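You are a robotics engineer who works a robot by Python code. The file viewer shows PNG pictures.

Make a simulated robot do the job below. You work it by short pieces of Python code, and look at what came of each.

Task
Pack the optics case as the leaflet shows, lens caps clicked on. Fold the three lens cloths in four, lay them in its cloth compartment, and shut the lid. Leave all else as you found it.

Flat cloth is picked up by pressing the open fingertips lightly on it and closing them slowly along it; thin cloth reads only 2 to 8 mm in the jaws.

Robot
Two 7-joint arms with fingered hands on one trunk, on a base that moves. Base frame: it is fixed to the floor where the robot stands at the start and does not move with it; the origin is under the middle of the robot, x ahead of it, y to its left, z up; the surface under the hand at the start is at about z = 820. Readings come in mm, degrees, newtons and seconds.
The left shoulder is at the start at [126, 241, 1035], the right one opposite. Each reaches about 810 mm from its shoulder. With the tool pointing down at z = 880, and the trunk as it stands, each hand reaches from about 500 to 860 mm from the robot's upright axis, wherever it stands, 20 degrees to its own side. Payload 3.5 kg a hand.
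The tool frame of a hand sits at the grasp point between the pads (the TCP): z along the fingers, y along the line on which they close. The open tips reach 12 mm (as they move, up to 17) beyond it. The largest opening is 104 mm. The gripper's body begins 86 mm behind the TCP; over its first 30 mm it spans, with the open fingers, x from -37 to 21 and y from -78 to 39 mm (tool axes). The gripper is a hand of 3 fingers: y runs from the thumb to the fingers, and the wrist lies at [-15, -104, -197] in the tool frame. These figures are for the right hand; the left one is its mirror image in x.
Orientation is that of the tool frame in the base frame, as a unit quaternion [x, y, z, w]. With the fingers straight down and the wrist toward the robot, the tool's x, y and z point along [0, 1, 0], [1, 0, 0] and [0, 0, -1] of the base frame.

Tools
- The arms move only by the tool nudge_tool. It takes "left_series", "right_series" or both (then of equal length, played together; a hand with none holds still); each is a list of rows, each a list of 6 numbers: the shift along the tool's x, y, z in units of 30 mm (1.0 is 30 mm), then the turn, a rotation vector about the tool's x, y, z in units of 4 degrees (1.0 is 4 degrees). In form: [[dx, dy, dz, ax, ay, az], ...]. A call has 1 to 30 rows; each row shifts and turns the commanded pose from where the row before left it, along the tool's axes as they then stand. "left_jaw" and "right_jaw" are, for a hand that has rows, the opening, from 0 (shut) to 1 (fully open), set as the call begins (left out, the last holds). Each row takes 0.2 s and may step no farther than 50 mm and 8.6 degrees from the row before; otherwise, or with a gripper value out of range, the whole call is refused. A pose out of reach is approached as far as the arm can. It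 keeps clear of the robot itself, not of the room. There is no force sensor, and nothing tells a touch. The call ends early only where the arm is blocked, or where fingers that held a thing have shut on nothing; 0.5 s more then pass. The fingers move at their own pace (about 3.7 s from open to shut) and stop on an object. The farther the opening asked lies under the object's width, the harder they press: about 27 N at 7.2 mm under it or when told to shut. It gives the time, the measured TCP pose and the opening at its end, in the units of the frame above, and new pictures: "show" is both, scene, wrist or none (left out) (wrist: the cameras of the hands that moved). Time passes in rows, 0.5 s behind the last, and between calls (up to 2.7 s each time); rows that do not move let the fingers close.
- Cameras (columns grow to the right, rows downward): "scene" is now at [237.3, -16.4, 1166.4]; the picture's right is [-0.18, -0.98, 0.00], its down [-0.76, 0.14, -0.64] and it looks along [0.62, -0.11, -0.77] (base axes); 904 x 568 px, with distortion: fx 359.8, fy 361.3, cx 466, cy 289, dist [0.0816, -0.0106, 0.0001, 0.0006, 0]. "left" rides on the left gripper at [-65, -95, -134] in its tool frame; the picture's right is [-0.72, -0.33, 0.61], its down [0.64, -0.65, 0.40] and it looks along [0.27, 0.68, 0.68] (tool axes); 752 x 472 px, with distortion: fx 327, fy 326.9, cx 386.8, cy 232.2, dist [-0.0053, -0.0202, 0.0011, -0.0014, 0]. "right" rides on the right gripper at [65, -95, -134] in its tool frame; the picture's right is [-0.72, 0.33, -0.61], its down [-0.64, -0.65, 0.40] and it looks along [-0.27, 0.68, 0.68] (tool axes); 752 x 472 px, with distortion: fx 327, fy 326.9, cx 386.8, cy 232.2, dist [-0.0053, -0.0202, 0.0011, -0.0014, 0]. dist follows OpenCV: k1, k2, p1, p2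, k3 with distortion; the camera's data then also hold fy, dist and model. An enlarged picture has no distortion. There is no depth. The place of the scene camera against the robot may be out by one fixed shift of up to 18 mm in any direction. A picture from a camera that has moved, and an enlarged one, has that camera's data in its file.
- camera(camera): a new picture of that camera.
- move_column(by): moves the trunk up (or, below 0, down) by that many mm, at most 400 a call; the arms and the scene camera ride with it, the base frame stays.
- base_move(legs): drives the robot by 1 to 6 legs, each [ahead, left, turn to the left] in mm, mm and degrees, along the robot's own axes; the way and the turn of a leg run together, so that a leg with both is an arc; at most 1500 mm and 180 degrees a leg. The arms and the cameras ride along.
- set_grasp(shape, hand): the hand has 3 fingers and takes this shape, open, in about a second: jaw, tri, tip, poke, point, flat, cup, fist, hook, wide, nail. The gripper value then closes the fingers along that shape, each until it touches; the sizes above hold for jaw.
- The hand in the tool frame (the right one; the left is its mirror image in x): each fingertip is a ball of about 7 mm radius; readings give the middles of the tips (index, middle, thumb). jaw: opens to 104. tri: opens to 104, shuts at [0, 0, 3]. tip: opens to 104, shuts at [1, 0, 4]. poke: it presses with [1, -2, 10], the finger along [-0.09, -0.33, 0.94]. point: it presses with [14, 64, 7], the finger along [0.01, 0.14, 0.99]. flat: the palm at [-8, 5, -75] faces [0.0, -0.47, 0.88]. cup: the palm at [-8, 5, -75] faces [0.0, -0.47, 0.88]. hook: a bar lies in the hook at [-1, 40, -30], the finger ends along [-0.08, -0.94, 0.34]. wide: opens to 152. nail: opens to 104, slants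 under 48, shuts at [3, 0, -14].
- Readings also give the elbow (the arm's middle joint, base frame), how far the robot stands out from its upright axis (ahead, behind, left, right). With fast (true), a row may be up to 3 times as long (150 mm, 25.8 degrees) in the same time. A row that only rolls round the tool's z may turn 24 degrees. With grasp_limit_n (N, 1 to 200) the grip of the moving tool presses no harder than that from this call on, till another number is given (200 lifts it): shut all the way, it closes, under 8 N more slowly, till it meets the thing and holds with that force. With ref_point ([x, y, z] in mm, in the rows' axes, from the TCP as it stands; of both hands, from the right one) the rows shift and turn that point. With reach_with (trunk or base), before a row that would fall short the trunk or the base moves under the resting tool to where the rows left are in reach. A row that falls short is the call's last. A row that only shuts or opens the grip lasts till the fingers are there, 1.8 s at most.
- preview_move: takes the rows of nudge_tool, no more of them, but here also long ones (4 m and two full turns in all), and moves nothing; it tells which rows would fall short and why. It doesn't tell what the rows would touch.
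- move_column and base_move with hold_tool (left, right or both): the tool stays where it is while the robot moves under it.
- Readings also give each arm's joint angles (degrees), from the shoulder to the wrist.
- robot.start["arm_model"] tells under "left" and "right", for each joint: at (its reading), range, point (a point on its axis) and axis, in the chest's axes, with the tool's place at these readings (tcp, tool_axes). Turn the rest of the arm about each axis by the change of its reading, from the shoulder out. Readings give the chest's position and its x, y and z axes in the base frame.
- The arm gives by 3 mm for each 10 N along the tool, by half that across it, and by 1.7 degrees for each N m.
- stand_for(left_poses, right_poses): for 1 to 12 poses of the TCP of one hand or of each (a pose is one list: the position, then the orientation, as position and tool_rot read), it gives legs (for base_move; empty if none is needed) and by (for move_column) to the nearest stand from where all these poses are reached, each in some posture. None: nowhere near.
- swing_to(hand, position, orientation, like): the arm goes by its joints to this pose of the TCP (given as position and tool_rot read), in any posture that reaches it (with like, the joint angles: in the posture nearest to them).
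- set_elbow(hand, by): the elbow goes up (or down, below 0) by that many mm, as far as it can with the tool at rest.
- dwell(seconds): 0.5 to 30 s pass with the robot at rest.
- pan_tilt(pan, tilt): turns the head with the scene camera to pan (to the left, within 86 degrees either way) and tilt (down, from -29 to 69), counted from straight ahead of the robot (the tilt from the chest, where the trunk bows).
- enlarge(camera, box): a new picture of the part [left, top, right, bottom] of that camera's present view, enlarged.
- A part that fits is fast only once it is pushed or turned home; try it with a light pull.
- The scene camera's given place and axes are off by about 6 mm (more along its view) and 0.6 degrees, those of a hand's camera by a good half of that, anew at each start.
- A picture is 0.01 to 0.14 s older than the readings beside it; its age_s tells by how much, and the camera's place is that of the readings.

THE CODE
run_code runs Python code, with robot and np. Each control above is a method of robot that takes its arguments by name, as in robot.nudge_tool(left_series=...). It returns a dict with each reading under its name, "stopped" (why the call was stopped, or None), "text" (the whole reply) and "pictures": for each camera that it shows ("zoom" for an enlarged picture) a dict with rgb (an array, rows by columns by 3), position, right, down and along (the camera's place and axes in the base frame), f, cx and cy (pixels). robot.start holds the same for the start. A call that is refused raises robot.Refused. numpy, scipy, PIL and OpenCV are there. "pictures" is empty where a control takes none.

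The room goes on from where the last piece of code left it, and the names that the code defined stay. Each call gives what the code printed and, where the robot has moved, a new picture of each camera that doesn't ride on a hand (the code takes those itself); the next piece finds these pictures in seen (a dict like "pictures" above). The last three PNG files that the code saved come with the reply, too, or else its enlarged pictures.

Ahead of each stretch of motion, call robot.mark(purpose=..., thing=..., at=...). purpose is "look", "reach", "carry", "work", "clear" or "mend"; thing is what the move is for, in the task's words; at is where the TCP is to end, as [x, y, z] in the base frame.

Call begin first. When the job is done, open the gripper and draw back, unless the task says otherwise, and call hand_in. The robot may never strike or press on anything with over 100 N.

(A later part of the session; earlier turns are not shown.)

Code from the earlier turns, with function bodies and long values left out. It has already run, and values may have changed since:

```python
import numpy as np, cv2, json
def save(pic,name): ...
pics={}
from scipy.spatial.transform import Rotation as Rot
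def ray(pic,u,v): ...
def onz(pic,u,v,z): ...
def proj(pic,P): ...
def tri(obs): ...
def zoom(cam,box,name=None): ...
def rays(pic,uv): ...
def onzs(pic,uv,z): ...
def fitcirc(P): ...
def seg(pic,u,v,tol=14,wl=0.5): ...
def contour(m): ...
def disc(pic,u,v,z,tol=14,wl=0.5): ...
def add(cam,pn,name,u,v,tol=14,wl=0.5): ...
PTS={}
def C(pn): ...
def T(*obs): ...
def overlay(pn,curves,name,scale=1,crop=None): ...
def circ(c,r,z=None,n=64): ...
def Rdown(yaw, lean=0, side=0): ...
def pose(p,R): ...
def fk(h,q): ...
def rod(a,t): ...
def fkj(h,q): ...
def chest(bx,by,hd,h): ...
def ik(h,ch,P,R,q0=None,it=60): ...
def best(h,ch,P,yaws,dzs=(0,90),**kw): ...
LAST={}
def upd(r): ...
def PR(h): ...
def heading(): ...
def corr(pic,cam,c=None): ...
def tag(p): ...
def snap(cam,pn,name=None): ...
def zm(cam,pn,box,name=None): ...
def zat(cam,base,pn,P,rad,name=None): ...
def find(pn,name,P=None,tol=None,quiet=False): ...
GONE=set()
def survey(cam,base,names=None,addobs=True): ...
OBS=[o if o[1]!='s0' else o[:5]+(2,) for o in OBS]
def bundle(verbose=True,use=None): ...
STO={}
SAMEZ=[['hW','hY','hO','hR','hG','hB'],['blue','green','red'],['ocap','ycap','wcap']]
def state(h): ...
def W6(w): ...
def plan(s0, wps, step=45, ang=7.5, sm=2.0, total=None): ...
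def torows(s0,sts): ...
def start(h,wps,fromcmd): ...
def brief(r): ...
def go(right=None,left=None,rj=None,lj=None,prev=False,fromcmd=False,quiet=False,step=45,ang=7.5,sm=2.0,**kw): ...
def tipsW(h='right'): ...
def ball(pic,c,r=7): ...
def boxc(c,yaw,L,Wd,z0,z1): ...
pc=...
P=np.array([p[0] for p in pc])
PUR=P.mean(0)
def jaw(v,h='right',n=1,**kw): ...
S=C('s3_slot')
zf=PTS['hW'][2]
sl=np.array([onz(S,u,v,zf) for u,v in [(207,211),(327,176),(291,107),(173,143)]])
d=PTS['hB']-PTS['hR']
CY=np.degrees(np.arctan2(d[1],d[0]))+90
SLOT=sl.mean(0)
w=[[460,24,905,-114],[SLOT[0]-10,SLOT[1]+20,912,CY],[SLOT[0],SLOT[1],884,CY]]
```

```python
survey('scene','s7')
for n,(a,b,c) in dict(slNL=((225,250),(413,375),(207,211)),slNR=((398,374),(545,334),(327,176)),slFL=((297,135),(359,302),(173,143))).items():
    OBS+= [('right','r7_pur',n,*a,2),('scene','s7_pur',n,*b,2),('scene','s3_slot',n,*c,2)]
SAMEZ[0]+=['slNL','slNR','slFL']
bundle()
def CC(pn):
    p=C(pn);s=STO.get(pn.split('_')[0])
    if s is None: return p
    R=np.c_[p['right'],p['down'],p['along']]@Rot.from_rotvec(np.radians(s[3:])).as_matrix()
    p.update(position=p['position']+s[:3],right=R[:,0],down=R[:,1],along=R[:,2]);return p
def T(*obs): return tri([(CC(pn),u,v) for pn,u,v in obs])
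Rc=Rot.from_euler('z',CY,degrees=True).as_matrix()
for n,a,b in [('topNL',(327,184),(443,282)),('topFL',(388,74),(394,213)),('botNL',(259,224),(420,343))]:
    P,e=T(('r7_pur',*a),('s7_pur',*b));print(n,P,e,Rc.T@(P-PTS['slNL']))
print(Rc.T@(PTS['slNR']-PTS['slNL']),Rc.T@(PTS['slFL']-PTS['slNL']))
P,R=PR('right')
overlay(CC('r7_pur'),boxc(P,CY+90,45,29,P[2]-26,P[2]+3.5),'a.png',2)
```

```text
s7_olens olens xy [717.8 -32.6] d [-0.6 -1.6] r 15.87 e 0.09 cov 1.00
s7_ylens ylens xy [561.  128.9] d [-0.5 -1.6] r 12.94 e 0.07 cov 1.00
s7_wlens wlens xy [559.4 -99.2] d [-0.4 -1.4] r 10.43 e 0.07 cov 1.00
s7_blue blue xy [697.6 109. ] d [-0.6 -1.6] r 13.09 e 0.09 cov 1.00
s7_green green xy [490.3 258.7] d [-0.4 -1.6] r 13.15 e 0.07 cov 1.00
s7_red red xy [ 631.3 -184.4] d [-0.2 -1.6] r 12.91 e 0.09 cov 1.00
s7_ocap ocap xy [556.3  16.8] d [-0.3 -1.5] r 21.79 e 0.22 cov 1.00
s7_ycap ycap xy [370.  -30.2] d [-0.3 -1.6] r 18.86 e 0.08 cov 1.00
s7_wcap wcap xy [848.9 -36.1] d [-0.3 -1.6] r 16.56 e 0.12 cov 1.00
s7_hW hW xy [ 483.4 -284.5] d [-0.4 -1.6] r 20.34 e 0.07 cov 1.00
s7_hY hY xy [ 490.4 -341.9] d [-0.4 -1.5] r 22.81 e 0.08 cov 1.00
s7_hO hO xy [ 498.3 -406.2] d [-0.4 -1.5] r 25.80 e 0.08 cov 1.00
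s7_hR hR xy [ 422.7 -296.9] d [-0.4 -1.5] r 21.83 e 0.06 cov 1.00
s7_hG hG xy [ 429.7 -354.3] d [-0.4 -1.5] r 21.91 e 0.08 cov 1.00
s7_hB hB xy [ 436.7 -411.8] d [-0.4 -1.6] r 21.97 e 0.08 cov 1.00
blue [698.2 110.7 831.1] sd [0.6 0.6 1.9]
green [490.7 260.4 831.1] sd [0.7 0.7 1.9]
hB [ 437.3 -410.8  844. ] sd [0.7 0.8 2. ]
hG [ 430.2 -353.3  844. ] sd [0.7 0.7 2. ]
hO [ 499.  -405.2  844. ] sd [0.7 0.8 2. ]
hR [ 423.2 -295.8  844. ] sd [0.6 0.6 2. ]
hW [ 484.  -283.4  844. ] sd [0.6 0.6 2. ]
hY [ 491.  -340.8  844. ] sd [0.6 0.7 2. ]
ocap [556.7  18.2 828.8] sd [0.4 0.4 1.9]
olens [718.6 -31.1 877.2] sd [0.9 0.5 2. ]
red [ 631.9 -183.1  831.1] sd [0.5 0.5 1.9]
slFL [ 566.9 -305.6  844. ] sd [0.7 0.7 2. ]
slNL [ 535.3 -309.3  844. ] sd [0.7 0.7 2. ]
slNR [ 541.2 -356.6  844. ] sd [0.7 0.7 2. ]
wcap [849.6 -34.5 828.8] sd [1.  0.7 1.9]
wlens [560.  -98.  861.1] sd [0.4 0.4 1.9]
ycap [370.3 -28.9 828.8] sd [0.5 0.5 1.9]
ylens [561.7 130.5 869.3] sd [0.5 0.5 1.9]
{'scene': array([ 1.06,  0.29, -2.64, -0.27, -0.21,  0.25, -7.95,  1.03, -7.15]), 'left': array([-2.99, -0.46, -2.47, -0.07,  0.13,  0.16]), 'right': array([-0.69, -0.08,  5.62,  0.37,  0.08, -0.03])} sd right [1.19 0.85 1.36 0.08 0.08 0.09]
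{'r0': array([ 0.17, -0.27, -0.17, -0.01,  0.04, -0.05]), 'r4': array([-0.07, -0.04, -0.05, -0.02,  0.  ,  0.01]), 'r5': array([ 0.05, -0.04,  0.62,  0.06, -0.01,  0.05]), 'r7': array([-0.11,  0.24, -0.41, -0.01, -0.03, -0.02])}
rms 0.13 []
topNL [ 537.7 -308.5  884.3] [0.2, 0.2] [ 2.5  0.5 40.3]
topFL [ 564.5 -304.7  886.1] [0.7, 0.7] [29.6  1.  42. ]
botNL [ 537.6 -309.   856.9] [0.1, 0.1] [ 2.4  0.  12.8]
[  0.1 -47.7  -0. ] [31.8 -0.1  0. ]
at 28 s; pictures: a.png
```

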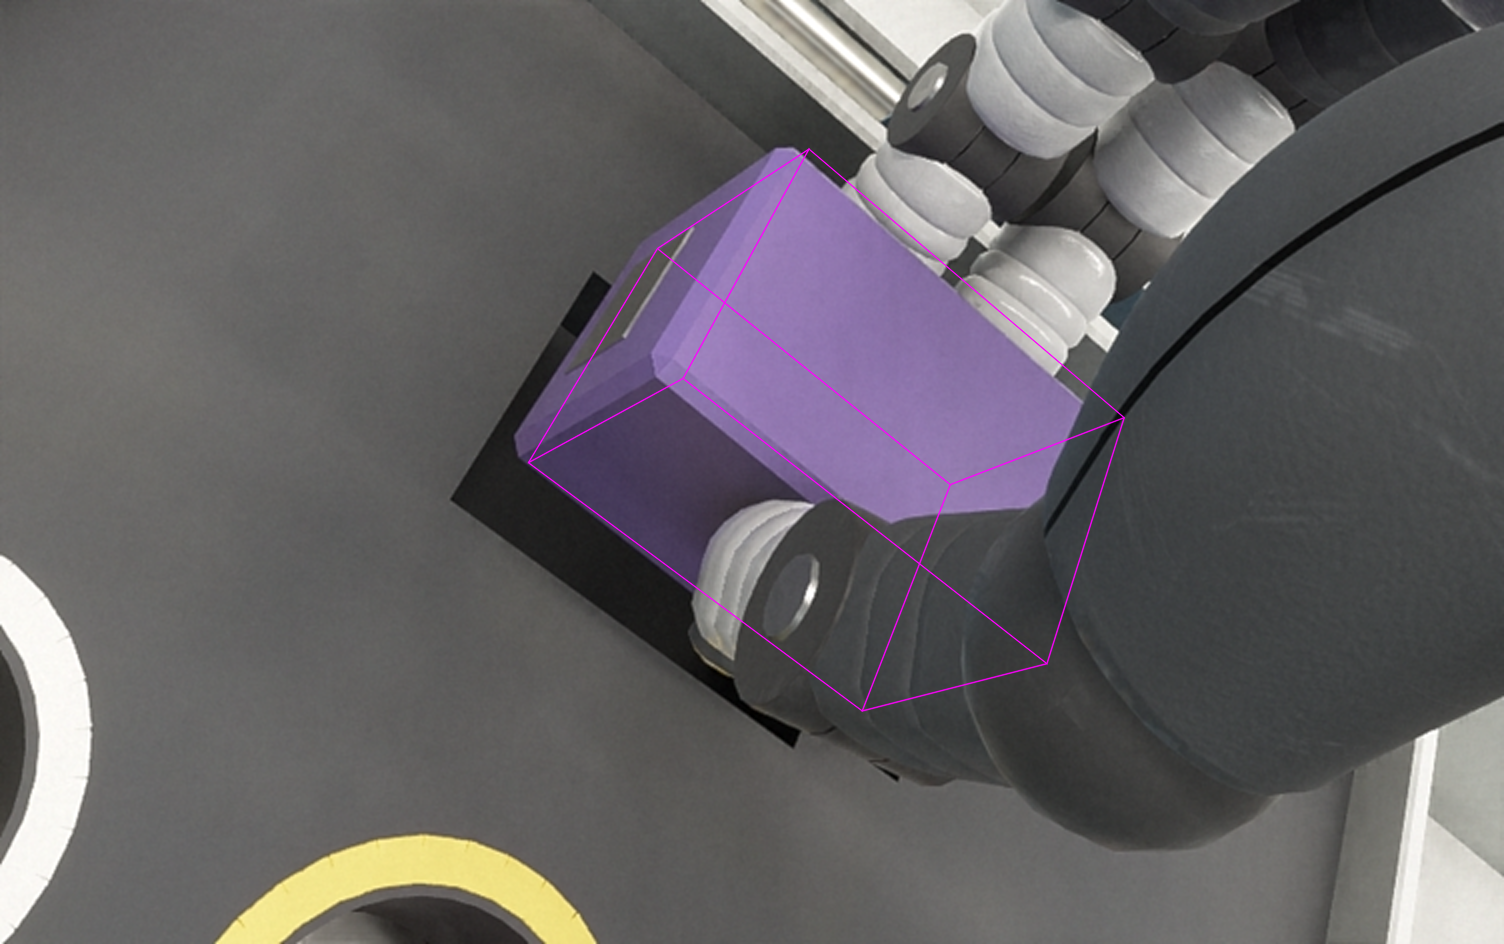

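```python
s=state('right');tgt=s[:3]+Rc@[-0.2,-2.0,0]
go(right=[[tgt[0],tgt[1],875,7],[tgt[0],tgt[1],858.5,7]],step=9)
snap('right','r8');zat('right','r8','r8_pur',SLOT+[0,0,10],45,'a.png');
snap('scene','s8');zat('scene','s8','s8_pur',SLOT+[0,0,10],45,'b.png');
```

```text
left [ 339.8  469.3 1018.9   12.2   -0.1   -0.1] gap 103.7 q [ 98.  97. -98. 135.  61. -58.  45.]
right [ 554.9 -332.6  858.2    7.     0.2   -0. ] gap 25.6 q [  93.   84. -124.  108. -146.   30. -113.]
t 29.7 stopped None trunk [-336.0, 418.0]
at 30 s; pictures: scene, a.png, b.png
```

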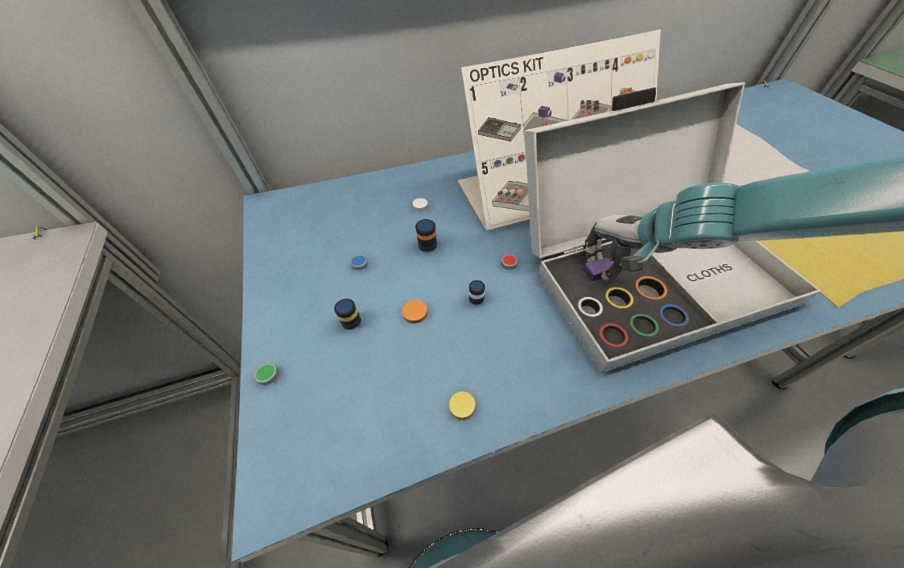

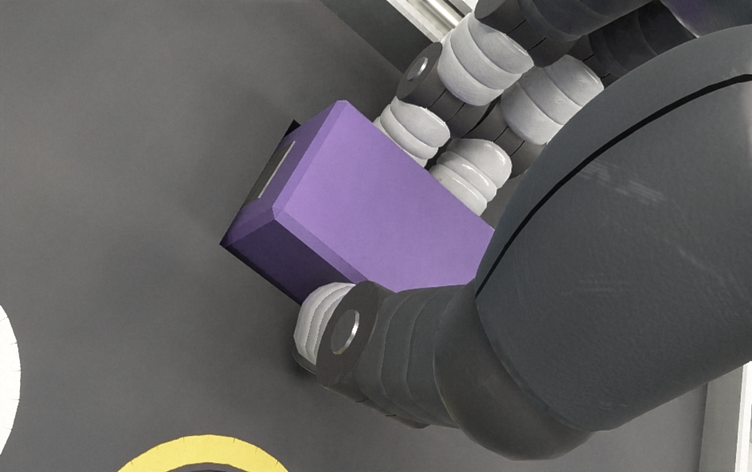

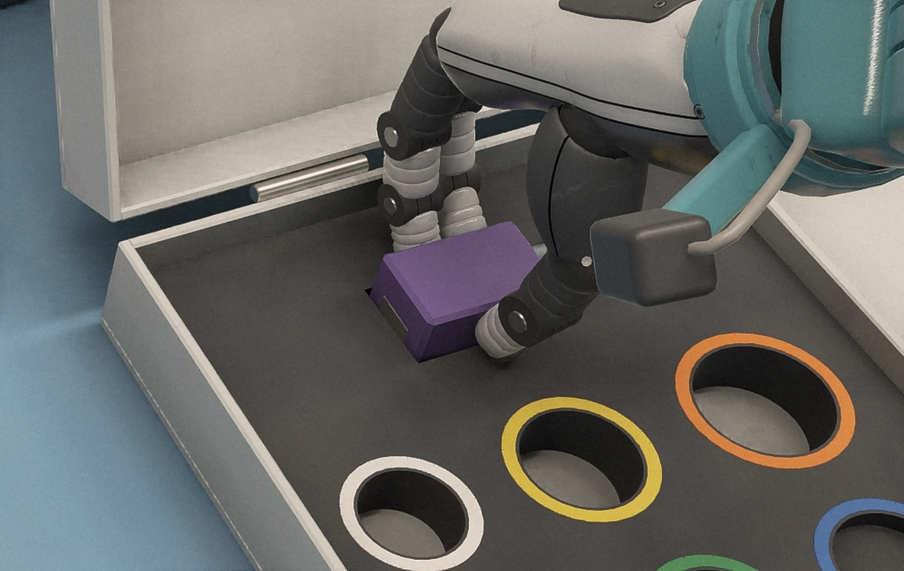

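```python
robot.mark(purpose='clear',thing='purple part',at=[550,-328,915])
jaw(0.38)
def off(P,yaw,ox=-1.5,oy=0.7):
    R=Rdown(yaw);return np.asarray(P,float)-R@[ox,oy,0]
g=off(PTS['olens'],7)
robot.mark(purpose='reach',thing='orange lens',at=[float(g[0]),float(g[1]),868])
go(right=[([553,-332,895,7],25),[548,-320,918,7],[570,-120,925,7],[g[0],g[1],915,7]],rj=0.6)
survey('right','r9'); save(pics['r9'],'a.png')
snap('scene','s9');zat('scene','s9','s9_pur',SLOT+[0,0,10],45,'b.png');
```

```text
gap 39.5 tips [[5.4, 26.8, 3.6], [-10.9, 26.2, 4.2], [0.3, -28.0, 3.1]] [ 554.4 -332.7  858.5    7.     0.2   -0. ] t 31.3 None
left [ 339.7  469.4 1018.9   12.2   -0.1   -0.1] gap 103.7 q [ 98.  98. -97. 135.  61. -58.  45.]
right [717.1 -29.2 915.1   7.1  -0.4   0.1] gap 61.2 q [  91.   26. -108.   70. -123.   50. -113.]
t 34.6 stopped None trunk [-336.0, 418.0]
r9_olens olens xy [718.9 -31.4] d [ 0.4 -0.3] r 15.93 e 0.05 cov 1.00
r9_blue blue xy [698.5 110.4] d [ 0.3 -0.3] r 13.28 e 0.04 cov 1.00
at 35 s; pictures: scene, a.png, b.png
```

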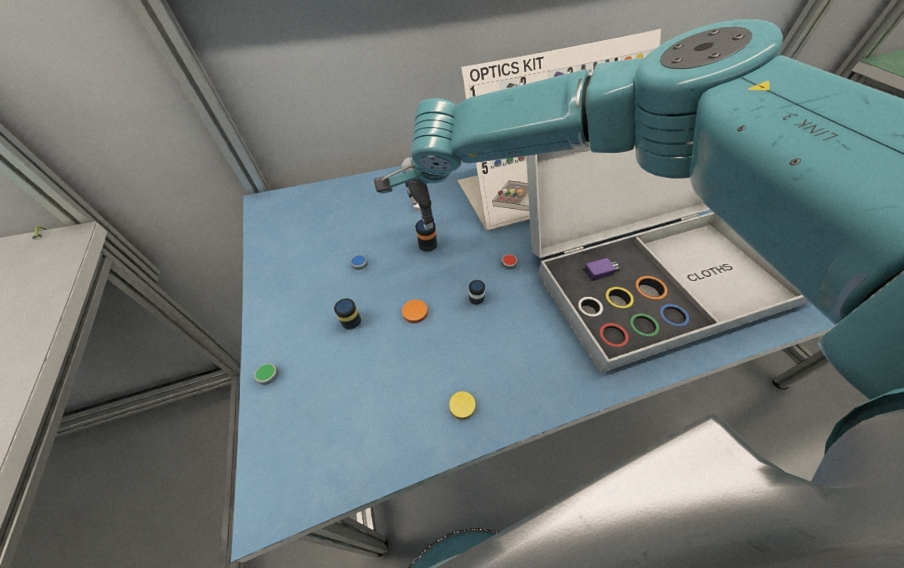

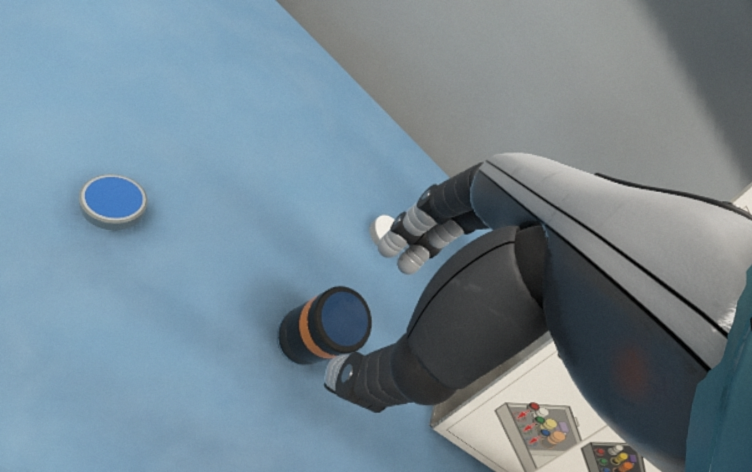

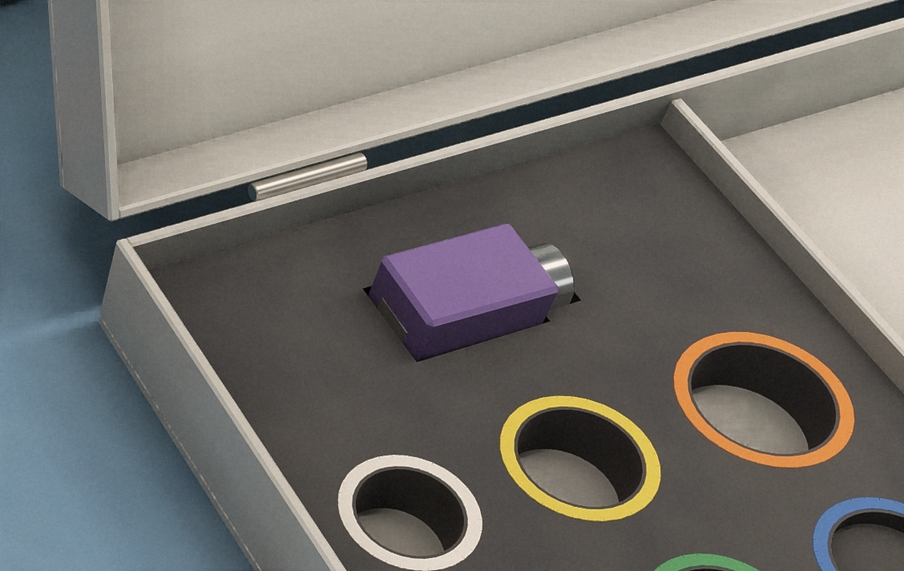

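```python
zm('right','r9_leaf',[480,340,690,472],'a.png')
g=off(PTS['olens']+[0.2,-0.2,0],7)
go(right=[[g[0],g[1],868,7]],step=25)
jaw(0.28)
snap('right','r10');zat('right','r10','r10_o',PTS['olens']-[0,0,20],50,'b.png')
f=find('r10_o','olens')
```

```text
left [ 339.7  469.3 1019.    12.2   -0.1   -0.1] gap 103.7 q [ 98.  98. -97. 135.  61. -58.  45.]
right [718.5 -30.2 867.2   7.   -0.   -0.2] gap 61.2 q [  86.   24. -109.   64. -127.   45. -111.]
t 35.7 stopped None trunk [-336.0, 418.0]
gap 34.4 tips [[6.3, 23.4, 4.1], [-11.0, 23.8, 3.1], [0.2, -24.4, 3.4]] [718.3 -30.  867.5   7.    0.1  -0.1] t 36.9 None
r10_o olens xy [719.4 -31.2] d [ 0.8 -0.1] r 15.86 e 0.08 cov 0.94
at 37 s; pictures: scene, a.png, b.png
```

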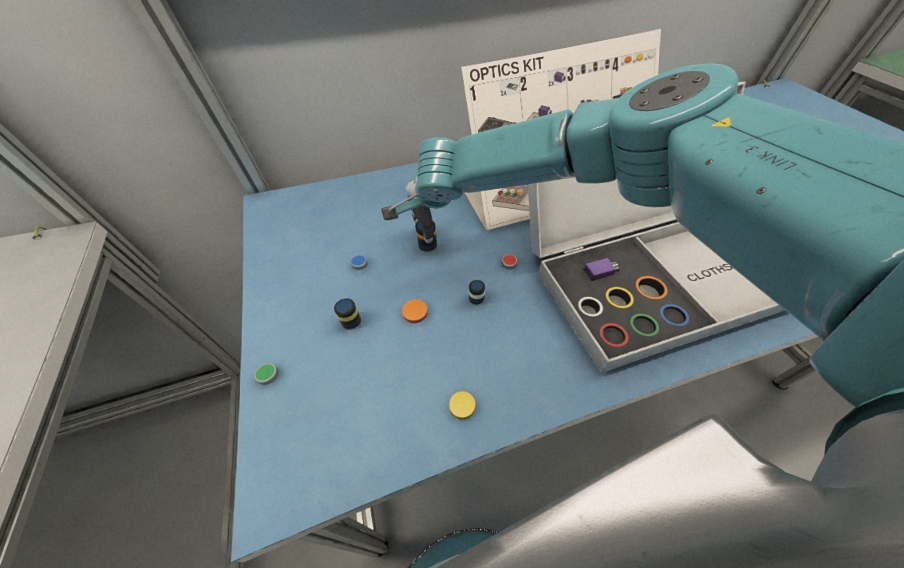

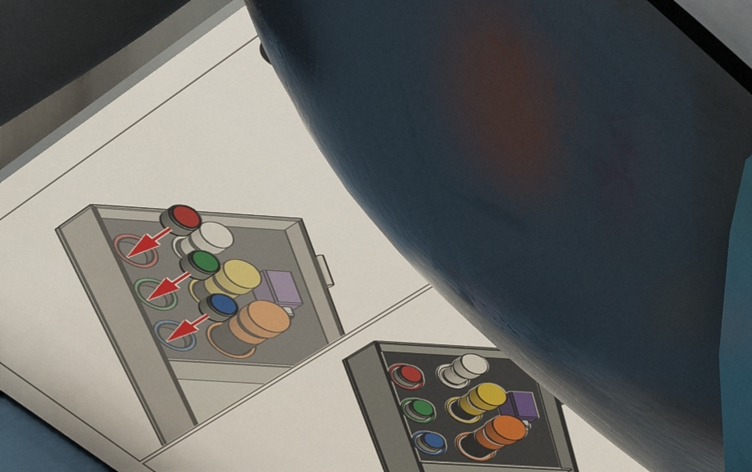

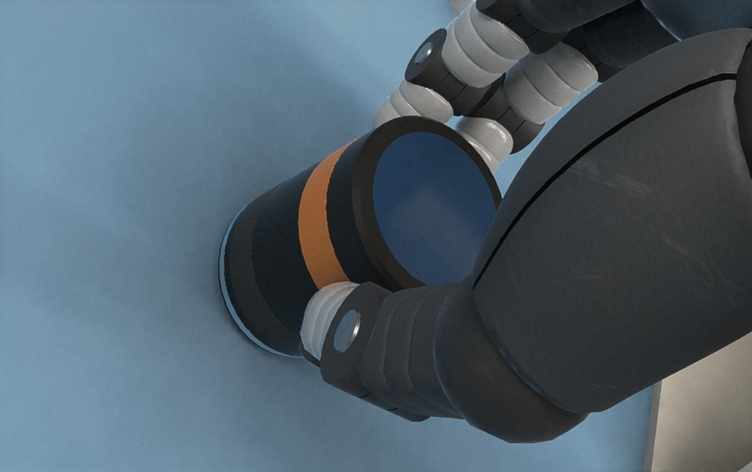

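```python
def inhand(Pw,h='right'):
    P,R=PR(h);return R.T@(np.asarray(Pw,float)-P)
def world(p,h='right'):
    P,R=PR(h);return P+R@np.asarray(p,float)
IH=inhand([f[0][0],f[0][1],PTS['olens'][2]]);print('in hand',IH)
GONE.add('olens')
t=PTS['hO']-Rdown(7)@[IH[0],IH[1],0]
robot.mark(purpose='carry',thing='orange lens',at=[float(t[0]),float(t[1]),872])
w=[([717,-31,915,7],35),[690,-55,935,7],[540,-170,938,7],[t[0]+3,t[1]+12,932,7],([t[0],t[1],901,7],30)]
go(right=w)
def cyl(top,axis,r,L):
    axis=np.asarray(axis,float);axis/=np.linalg.norm(axis);a=np.cross(axis,[1,0,0]);a/=np.linalg.norm(a);b=np.cross(axis,a)
    tt=np.linspace(0,2*np.pi,65)[:,None];c=r*(np.cos(tt)*a+np.sin(tt)*b)
    return [top+c,top+axis*L+c]
def look_in(tagn,name,hole,r,L,rh):
    top=world(IH);ax=PR('right')[1][:,2]
    snap('right','r'+tagn);zat('right','r'+tagn,'r%s_x'%tagn,top+ax*L*0.6,max(L*0.9,38))
    snap('scene','s'+tagn);zat('scene','s'+tagn,'s%s_x'%tagn,top+ax*L*0.6,max(L*0.9,38))
    f=find('r%s_x'%tagn,name,top)
    cur=cyl(top,ax,r,L)+[circ(PTS[hole],rh)]
    overlay('r%s_x'%tagn,cur,'a.png',2);overlay('s%s_x'%tagn,cur,'b.png',1.5)
    print('top',top,'bottom',top+ax*L,'hole',PTS[hole])
    return f
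look_in('11','olens','hO',19.8,58,21.3)
survey('right','r11',['hW','hY','hO','hR','hG','hB'])
```

```text
in hand [-1.4  0.9 -9.7]
left [ 339.9  469.3 1018.9   12.2   -0.1   -0.1] gap 103.7 q [ 98.  97. -98. 135.  61. -58.  45.]
right [ 498.3 -404.6  899.7    7.     0.2    0.2] gap 33.1 q [  94.  104. -118.  114. -125.   29. -146.]
t 40.3 stopped None trunk [-336.0, 418.0]
r11_x olens xy [ 498.6 -405.9] d [-0.7  0. ] r 15.70 e 0.10 cov 0.78
top [ 499.4 -405.9  909.4] bottom [ 499.5 -405.7  851.4] hole [ 499.  -405.2  844. ]
r11_hW hW xy [ 484.1 -283.6] d [ 0.2 -0.2] r 20.48 e 0.04 cov 1.00
r11_hY hY xy [ 491.2 -341.1] d [ 0.1 -0.3] r 22.94 e 0.05 cov 1.00
r11_hO hO xy [ 499.  -405.6] d [ 0.1 -0.4] r 26.00 e 0.04 cov 0.59
r11_hG hG xy [ 430.2 -353.6] d [-0.  -0.3] r 21.95 e 0.04 cov 1.00
r11_hB hB xy [ 437.3 -411.2] d [-0.  -0.4] r 21.99 e 0.04 cov 0.91
at 40 s; pictures: scene, a.png, b.png
```

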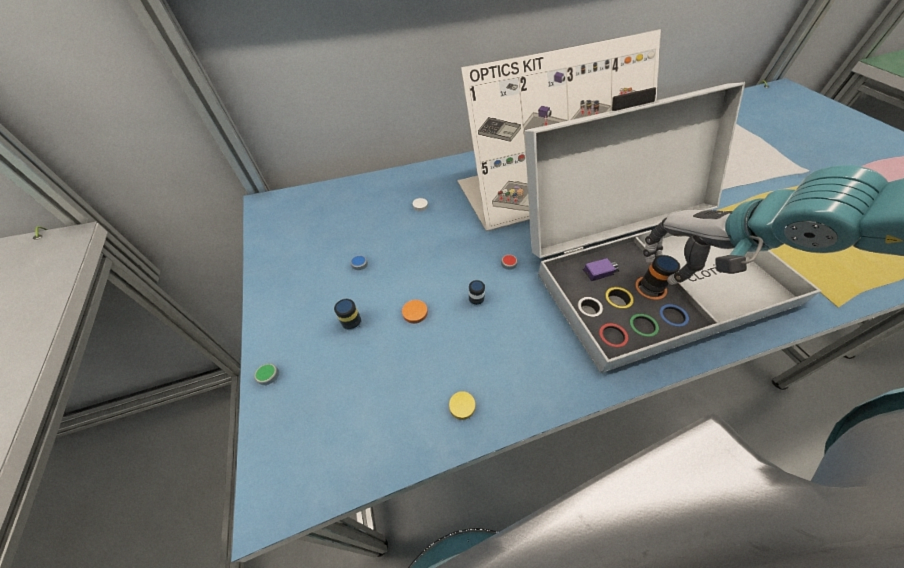

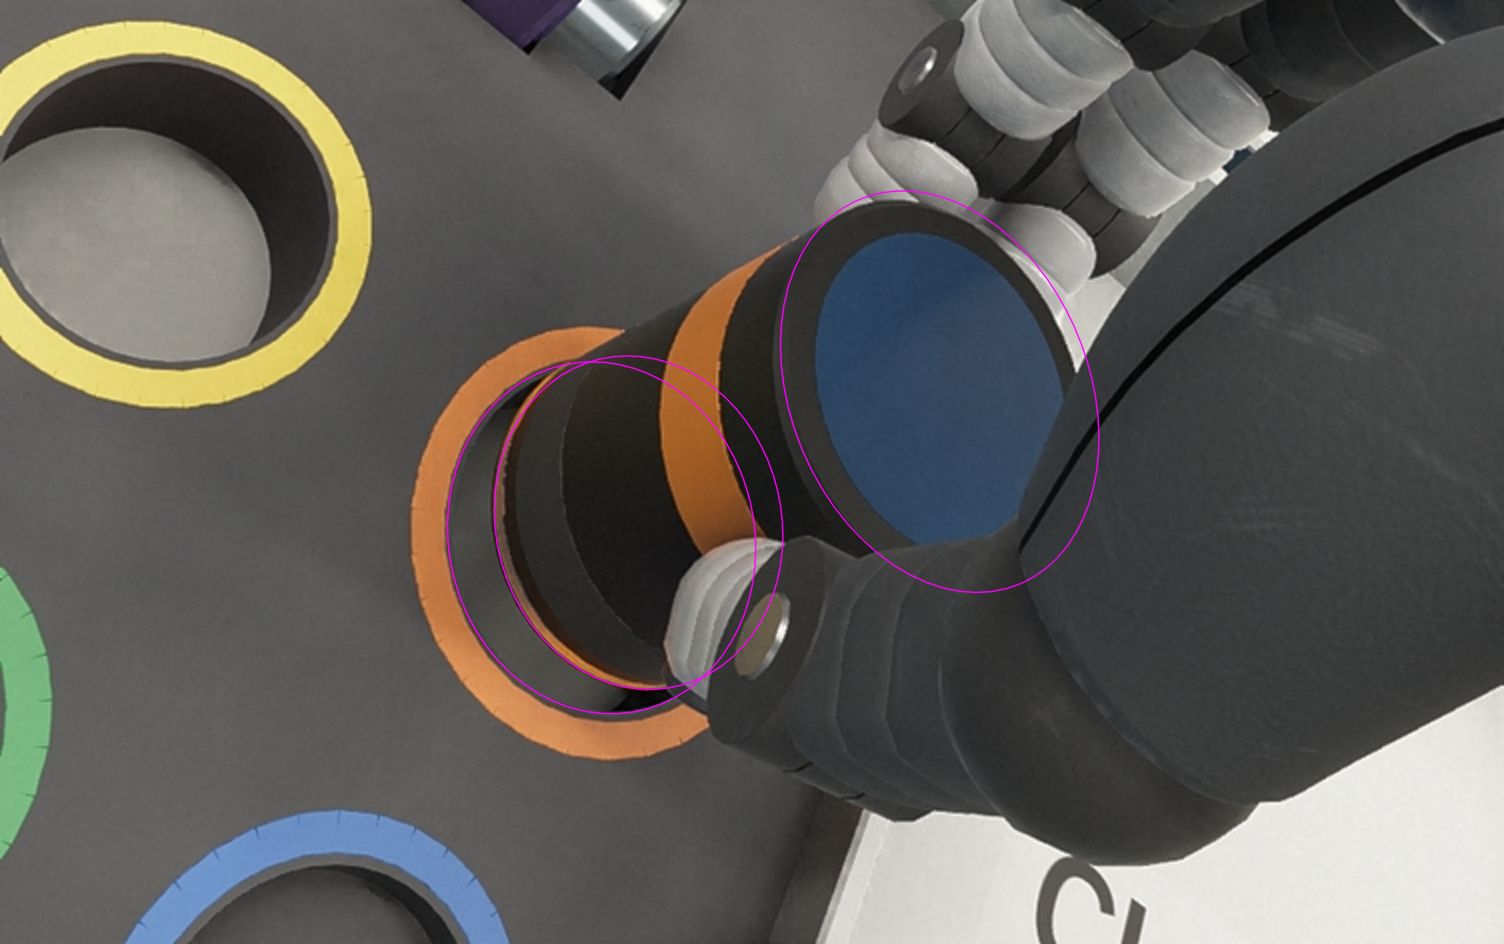

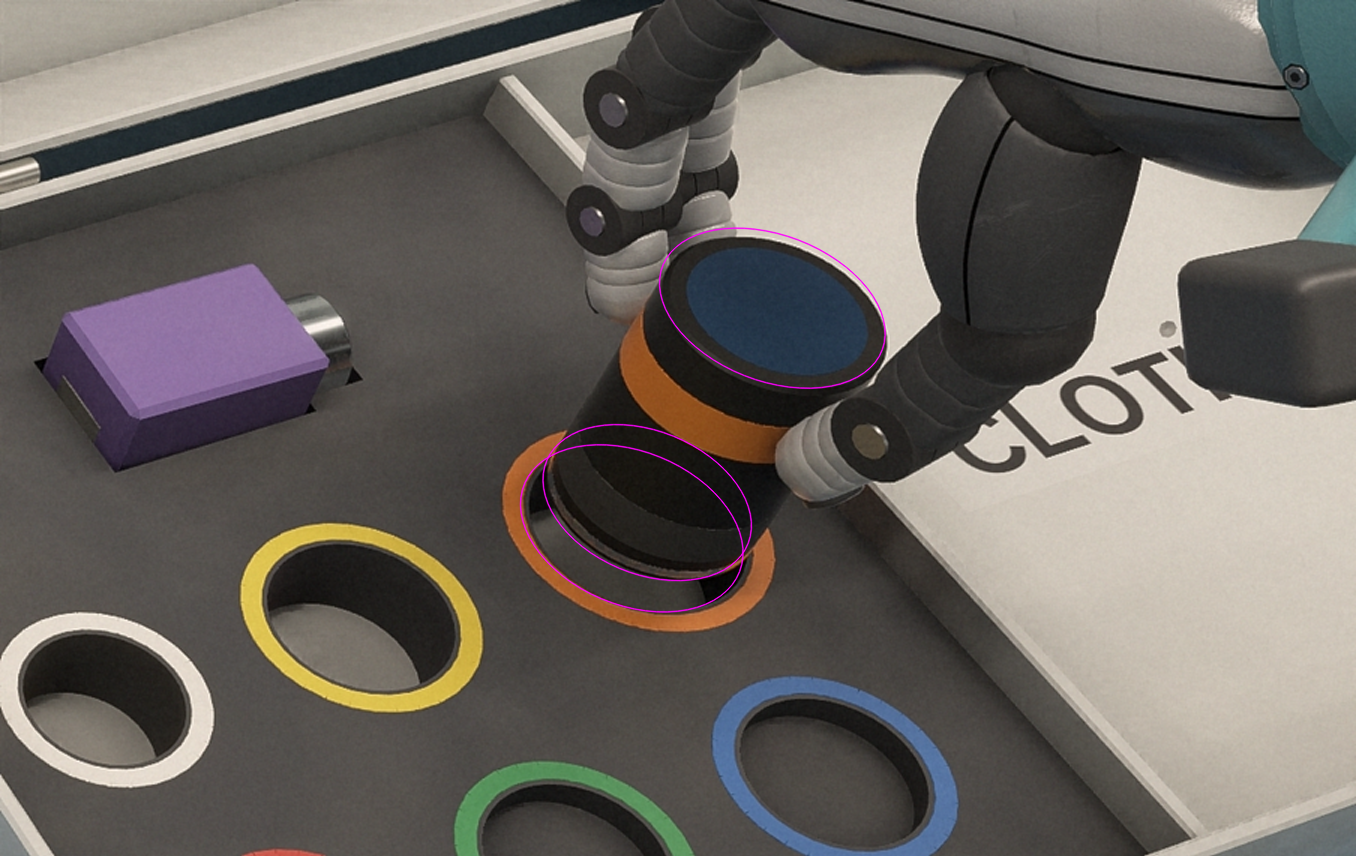

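```python
from scipy.optimize import brentq
for uv in [(110,127),(270,275),(200,152)]:
    fz=lambda z:np.linalg.norm(onz(C('r11_x'),uv[0]/2,uv[1]/2,z)[:2]-PTS['hY'][:2])-18.2
    print(brentq(fz,810,835))
s=state('right')
go(right=[[s[0]-0.2,s[1]+0.1,871,7]],step=10)
snap('scene','s12');zat('scene','s12','s12_x',PTS['hO']+[0,0,20],50,'a.png');
```

```text
823.1352089153569
824.431502451475
824.1931540562688
left [ 339.3  469.7 1019.    12.2   -0.1   -0.1] gap 103.7 q [ 98.  97. -98. 135.  61. -58.  46.]
right [ 498.1 -403.5  872.7    7.     0.3    0.1] gap 33.2 q [  94.  101. -124.  111. -133.   24. -137.]
t 41.6 stopped None trunk [-336.0, 418.0]
at 42 s; pictures: scene, a.png
```

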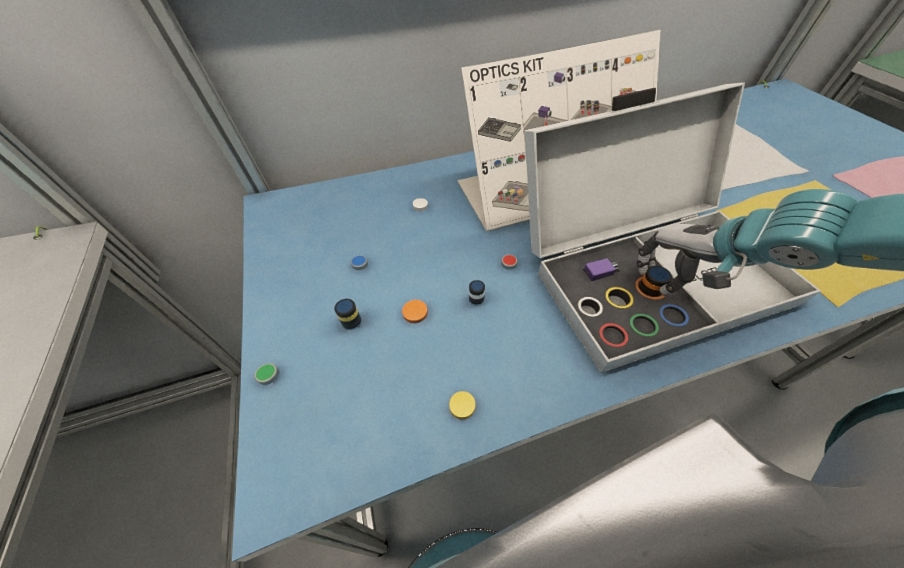

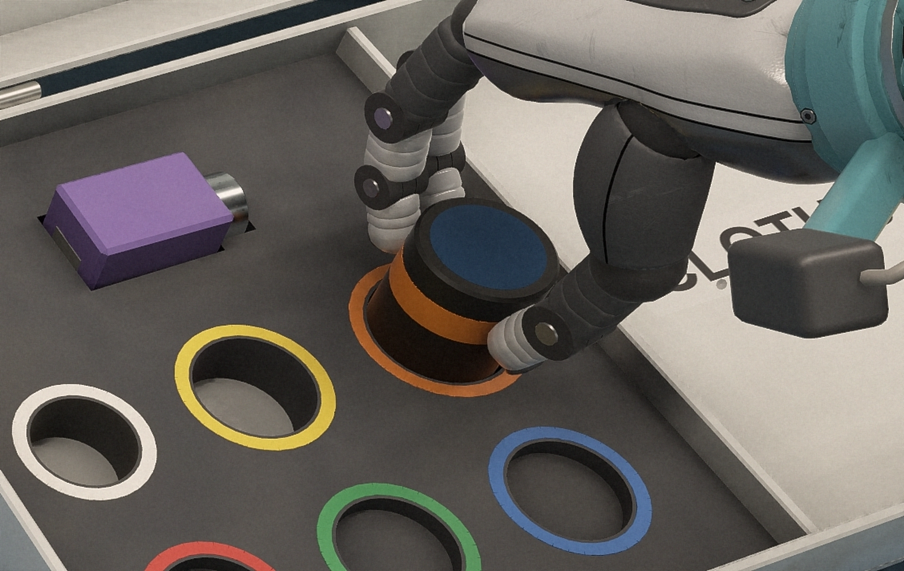

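```python
robot.mark(purpose='clear',thing='orange lens',at=[498,-404,915])
jaw(0.5)
g=off(PTS['ylens'],7)
robot.mark(purpose='reach',thing='yellow lens',at=[float(g[0]),float(g[1]),861])
s=state('right')
w=[([s[0],s[1],905,7],25),[s[0]+3,s[1]+20,920,7],[g[0],g[1]-25,915,7],([g[0],g[1],898,7],30)]
go(right=w,fromcmd=True)
survey('right','r13',['ylens','blue','green','ocap'])
snap('scene','s13');save(pics['r13'],'a.png')
```

```text
gap 51.3 tips [[6.8, 32.2, 3.4], [-10.4, 33.2, 3.7], [0.6, -34.0, 3.0]] [ 498.1 -404.4  871.2    7.     0.2    0.2] t 42.9 None
left [ 339.8  469.4 1019.    12.2   -0.1   -0.1] gap 103.7 q [ 98.  98. -97. 135.  61. -58.  45.]
right [560.9 132.3 897.2   7.   -0.2   0. ] gap 51.5 q [  88.    8. -108.   86. -136.   72.  -82.]
t 46.5 stopped None trunk [-336.0, 418.0]
r13_ylens ylens xy [561.7 130.8] d [0.  0.3] r 12.96 e 0.04 cov 1.00
r13_blue blue xy [698.8 117. ] d [0.6 6.4] r 12.63 e 0.25 cov 0.53
r13_green green xy [490.9 260.4] d [0.2 0. ] r 13.24 e 0.04 cov 0.81
r13_ocap ocap xy [557.   18.8] d [0.3 0.6] r 21.70 e 0.12 cov 0.91
at 47 s; pictures: scene, a.png
```

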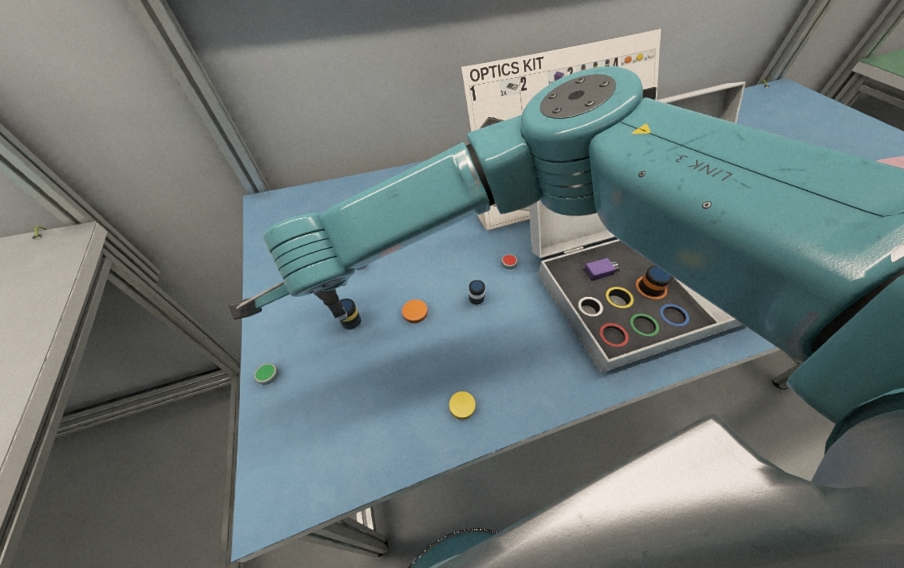

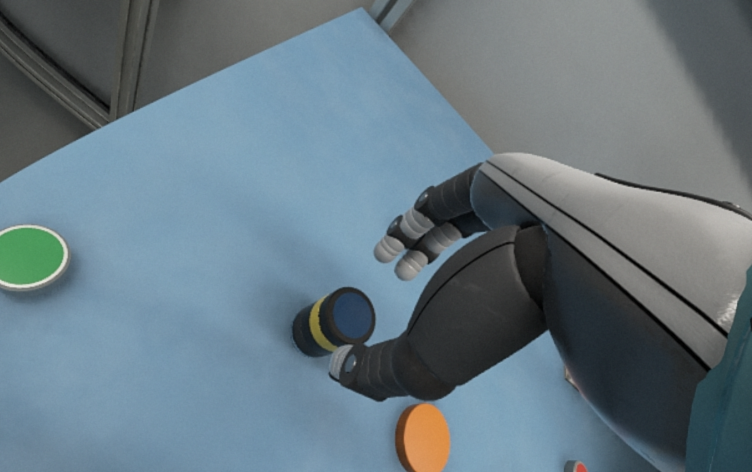

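```python
OBS=[o for o in OBS if o[1]!='r13_blue']
g=off(PTS['ylens']+[0,0.2,0],7)
go(right=[[g[0],g[1],861,7]],step=25)
jaw(0.22)
snap('right','r14');zat('right','r14','r14_o',PTS['ylens']-[0,0,20],50)
f=find('r14_o','ylens')
IH=inhand([f[0][0],f[0][1],PTS['ylens'][2]]);print('in hand',IH); ZG=state('right')[2]
GONE.add('ylens')
t=PTS['hY']-Rdown(7)@[IH[0],IH[1],0]
robot.mark(purpose='carry',thing='yellow lens',at=[float(t[0]),float(t[1]),866])
s=state('right')
w=[([s[0],s[1],900,7],35),[s[0]-10,s[1]-50,922,7],[t[0]+2,t[1]+25,922,7],[t[0],t[1],912,7],([t[0],t[1],ZG+25+9,7],25)]
go(right=w)
look_in('15','ylens','hY',16.8,50,18.3)
survey('right','r15',['hW','hY','hR','hG','hB'])
```

```text
left [ 339.7  469.4 1019.    12.2   -0.1   -0.1] gap 103.7 q [ 98.  98. -97. 135.  61. -58.  45.]
right [561.  131.4 860.8   7.    0.    0.2] gap 51.5 q [  84.    6. -110.   82. -139.   69.  -80.]
t 47.7 stopped None trunk [-336.0, 418.0]
gap 26.8 tips [[5.8, 21.5, 3.3], [-11.5, 21.5, 4.2], [-0.1, -20.2, 2.2]] [561.2 131.6 860.9   7.    0.    0.2] t 49.1 None
r14_o ylens xy [562.7 130.1] d [ 1.  -0.4] r 12.98 e 0.08 cov 0.97
in hand [-1.6  1.3 -8.4]
left [ 339.8  469.3 1019.    12.2   -0.1   -0.1] gap 103.7 q [ 98.  97. -98. 135.  61. -58.  45.]
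right [ 489.9 -339.4  896.6    7.1    0.2   -0.3] gap 27.2 q [  98.  100. -124.  124. -144.   38. -123.]
t 52.5 stopped None trunk [-336.0, 418.0]
r15_x ylens xy [ 491.5 -341. ] d [ 0.2 -0.2] r 12.79 e 0.07 cov 1.00
top [ 491.3 -340.8  905. ] bottom [ 491.6 -341.   855. ] hole [ 491.  -340.8  844. ]
r15_hW hW xy [ 484.3 -283.4] d [ 0.4 -0. ] r 20.47 e 0.05 cov 1.00
r15_hY hY xy [ 491.3 -340.9] d [ 0.3 -0.1] r 22.95 e 0.04 cov 0.66
r15_hR hR xy [ 423.4 -295.9] d [ 0.2 -0.1] r 21.97 e 0.04 cov 1.00
at 52 s; pictures: scene, a.png, b.png
```

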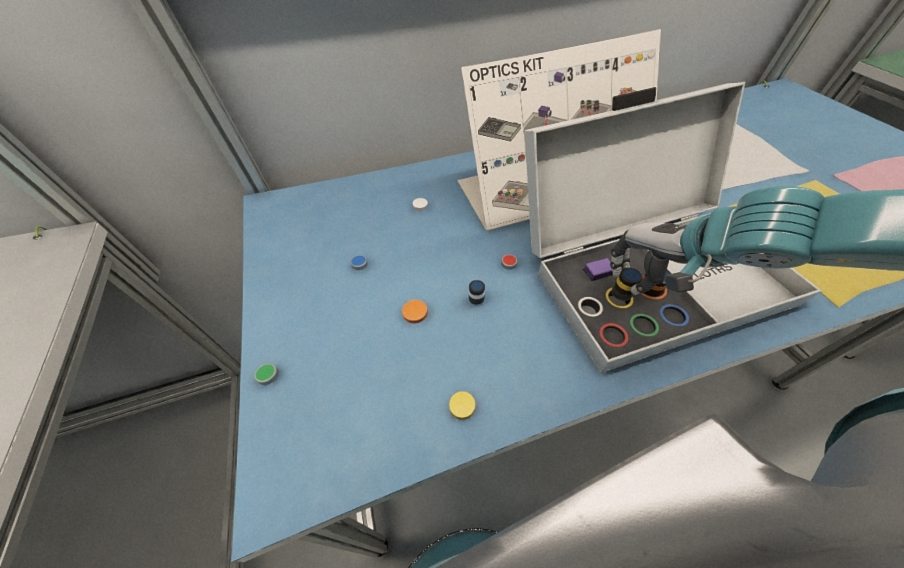

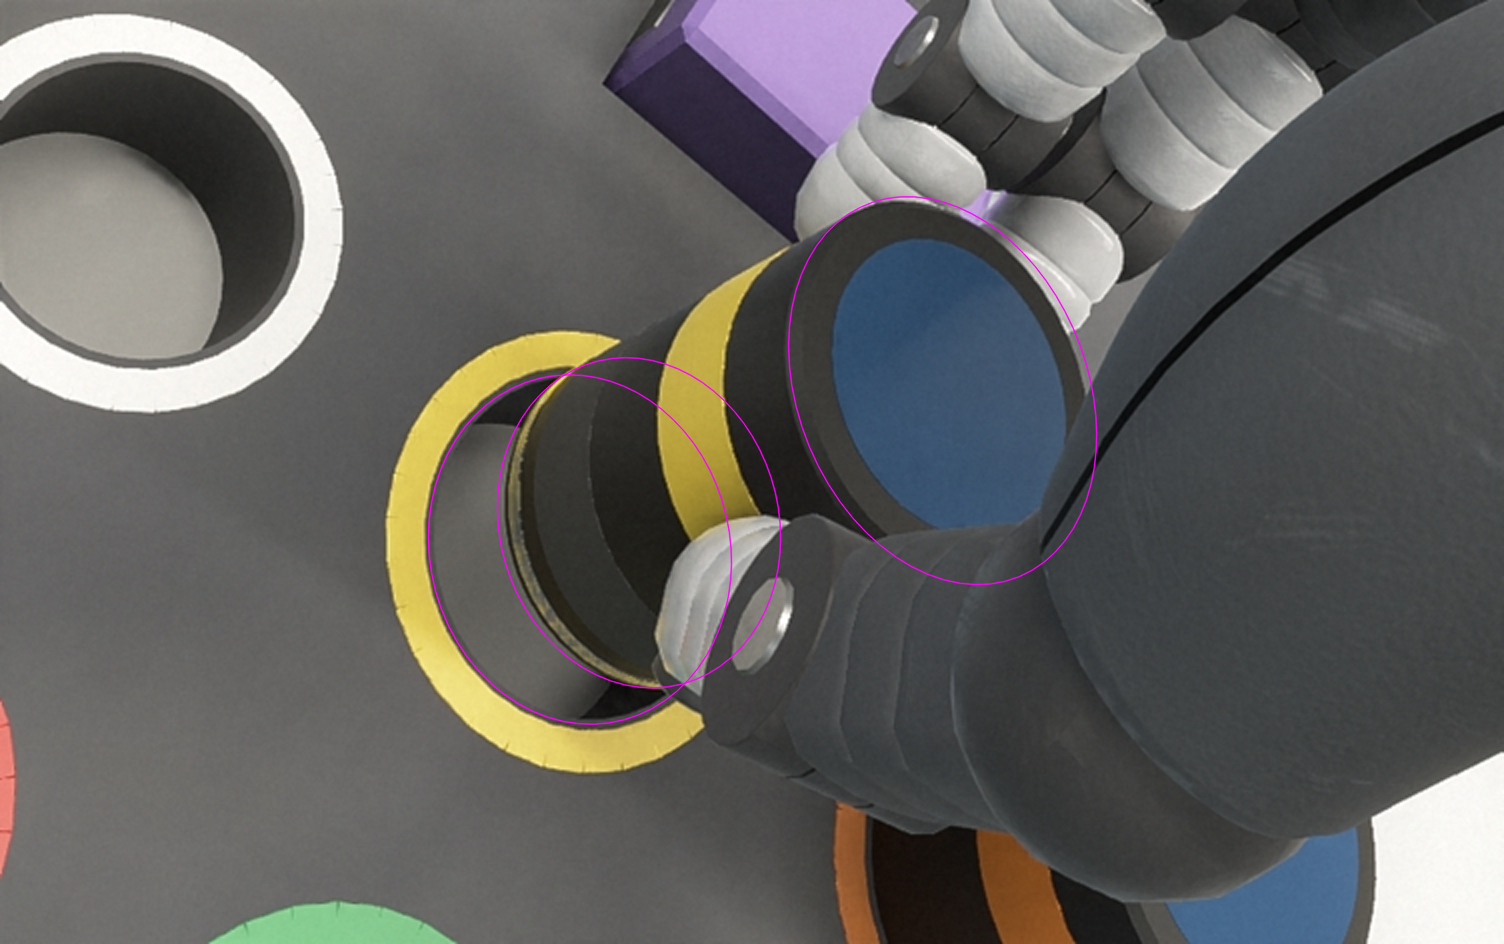

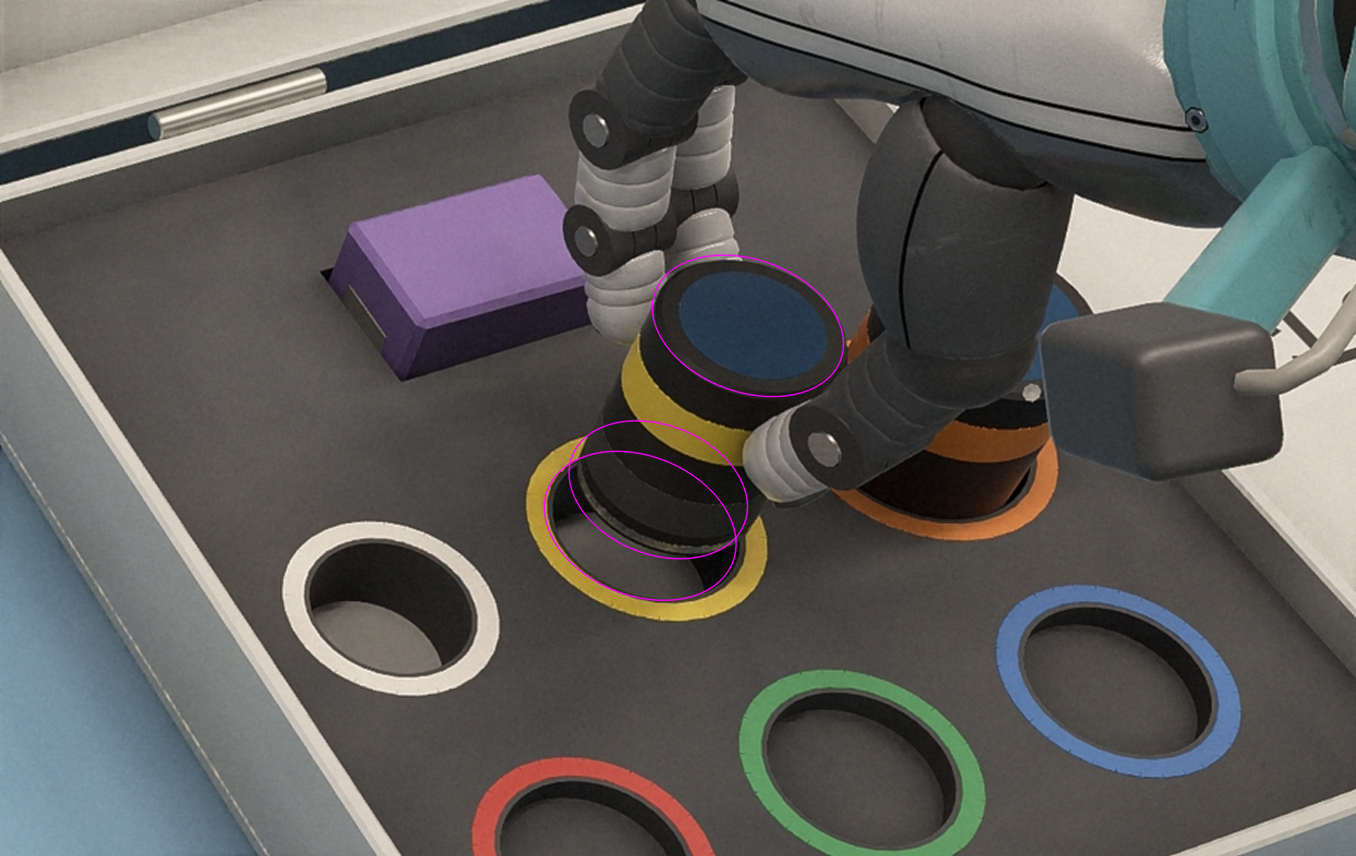

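```python
s=state('right')
go(right=[[s[0]-0.3,s[1]+0.2,ZG+5,7]],step=10)
robot.mark(purpose='clear',thing='yellow lens',at=[490,-339,905])
jaw(0.42)
g=off(PTS['wlens'],-45)
robot.mark(purpose='reach',thing='white lens',at=[float(g[0]),float(g[1]),854])
s=state('right')
w=[([s[0],s[1],898,7],25),[s[0]+3,s[1]+20,912,3],[g[0],g[1]-15,908,-42],([g[0],g[1],890,-45],30)]
go(right=w,fromcmd=True)
survey('right','r16',['wlens','red','ocap','hW','hY','hR'])
save(pics['r16'],'a.png')
zat('right','r16','r16_leaf',[830,-450,900],120,'b.png');
```

```text
left [ 339.8  469.4 1018.9   12.2   -0.1   -0.1] gap 103.7 q [ 98.  97. -98. 135.  61. -58.  45.]
right [ 489.5 -339.3  866.3    7.    -0.2   -0.2] gap 27.2 q [  97.   96. -129.  121. -152.   34. -114.]
t 54.1 stopped None trunk [-336.0, 418.0]
gap 42.2 tips [[6.2, 28.9, 3.6], [-11.7, 29.2, 4.4], [-0.4, -31.0, 3.4]] [ 489.4 -339.4  865.3    7.    -0.3   -0.1] t 55.5 None
left [ 339.8  469.3 1019.    12.2   -0.1   -0.1] gap 103.7 q [ 98.  97. -98. 135.  61. -58.  45.]
right [561.3 -96.2 889.8 -45.1  -0.2  -0.3] gap 42.4 q [  87.   33. -108.  104. -130.   96.  -45.]
t 58.1 stopped None trunk [-336.0, 418.0]
r16_red red xy [ 632.  -182.7] d [0.1 0.4] r 12.94 e 0.05 cov 0.56
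r16_ocap ocap xy [556.6  18.1] d [-0.1 -0.1] r 21.63 e 0.08 cov 0.78
r16_hR hR xy [ 423.6 -295.5] d [0.4 0.3] r 21.92 e 0.07 cov 0.84
at 58 s; pictures: scene, a.png, b.png
```

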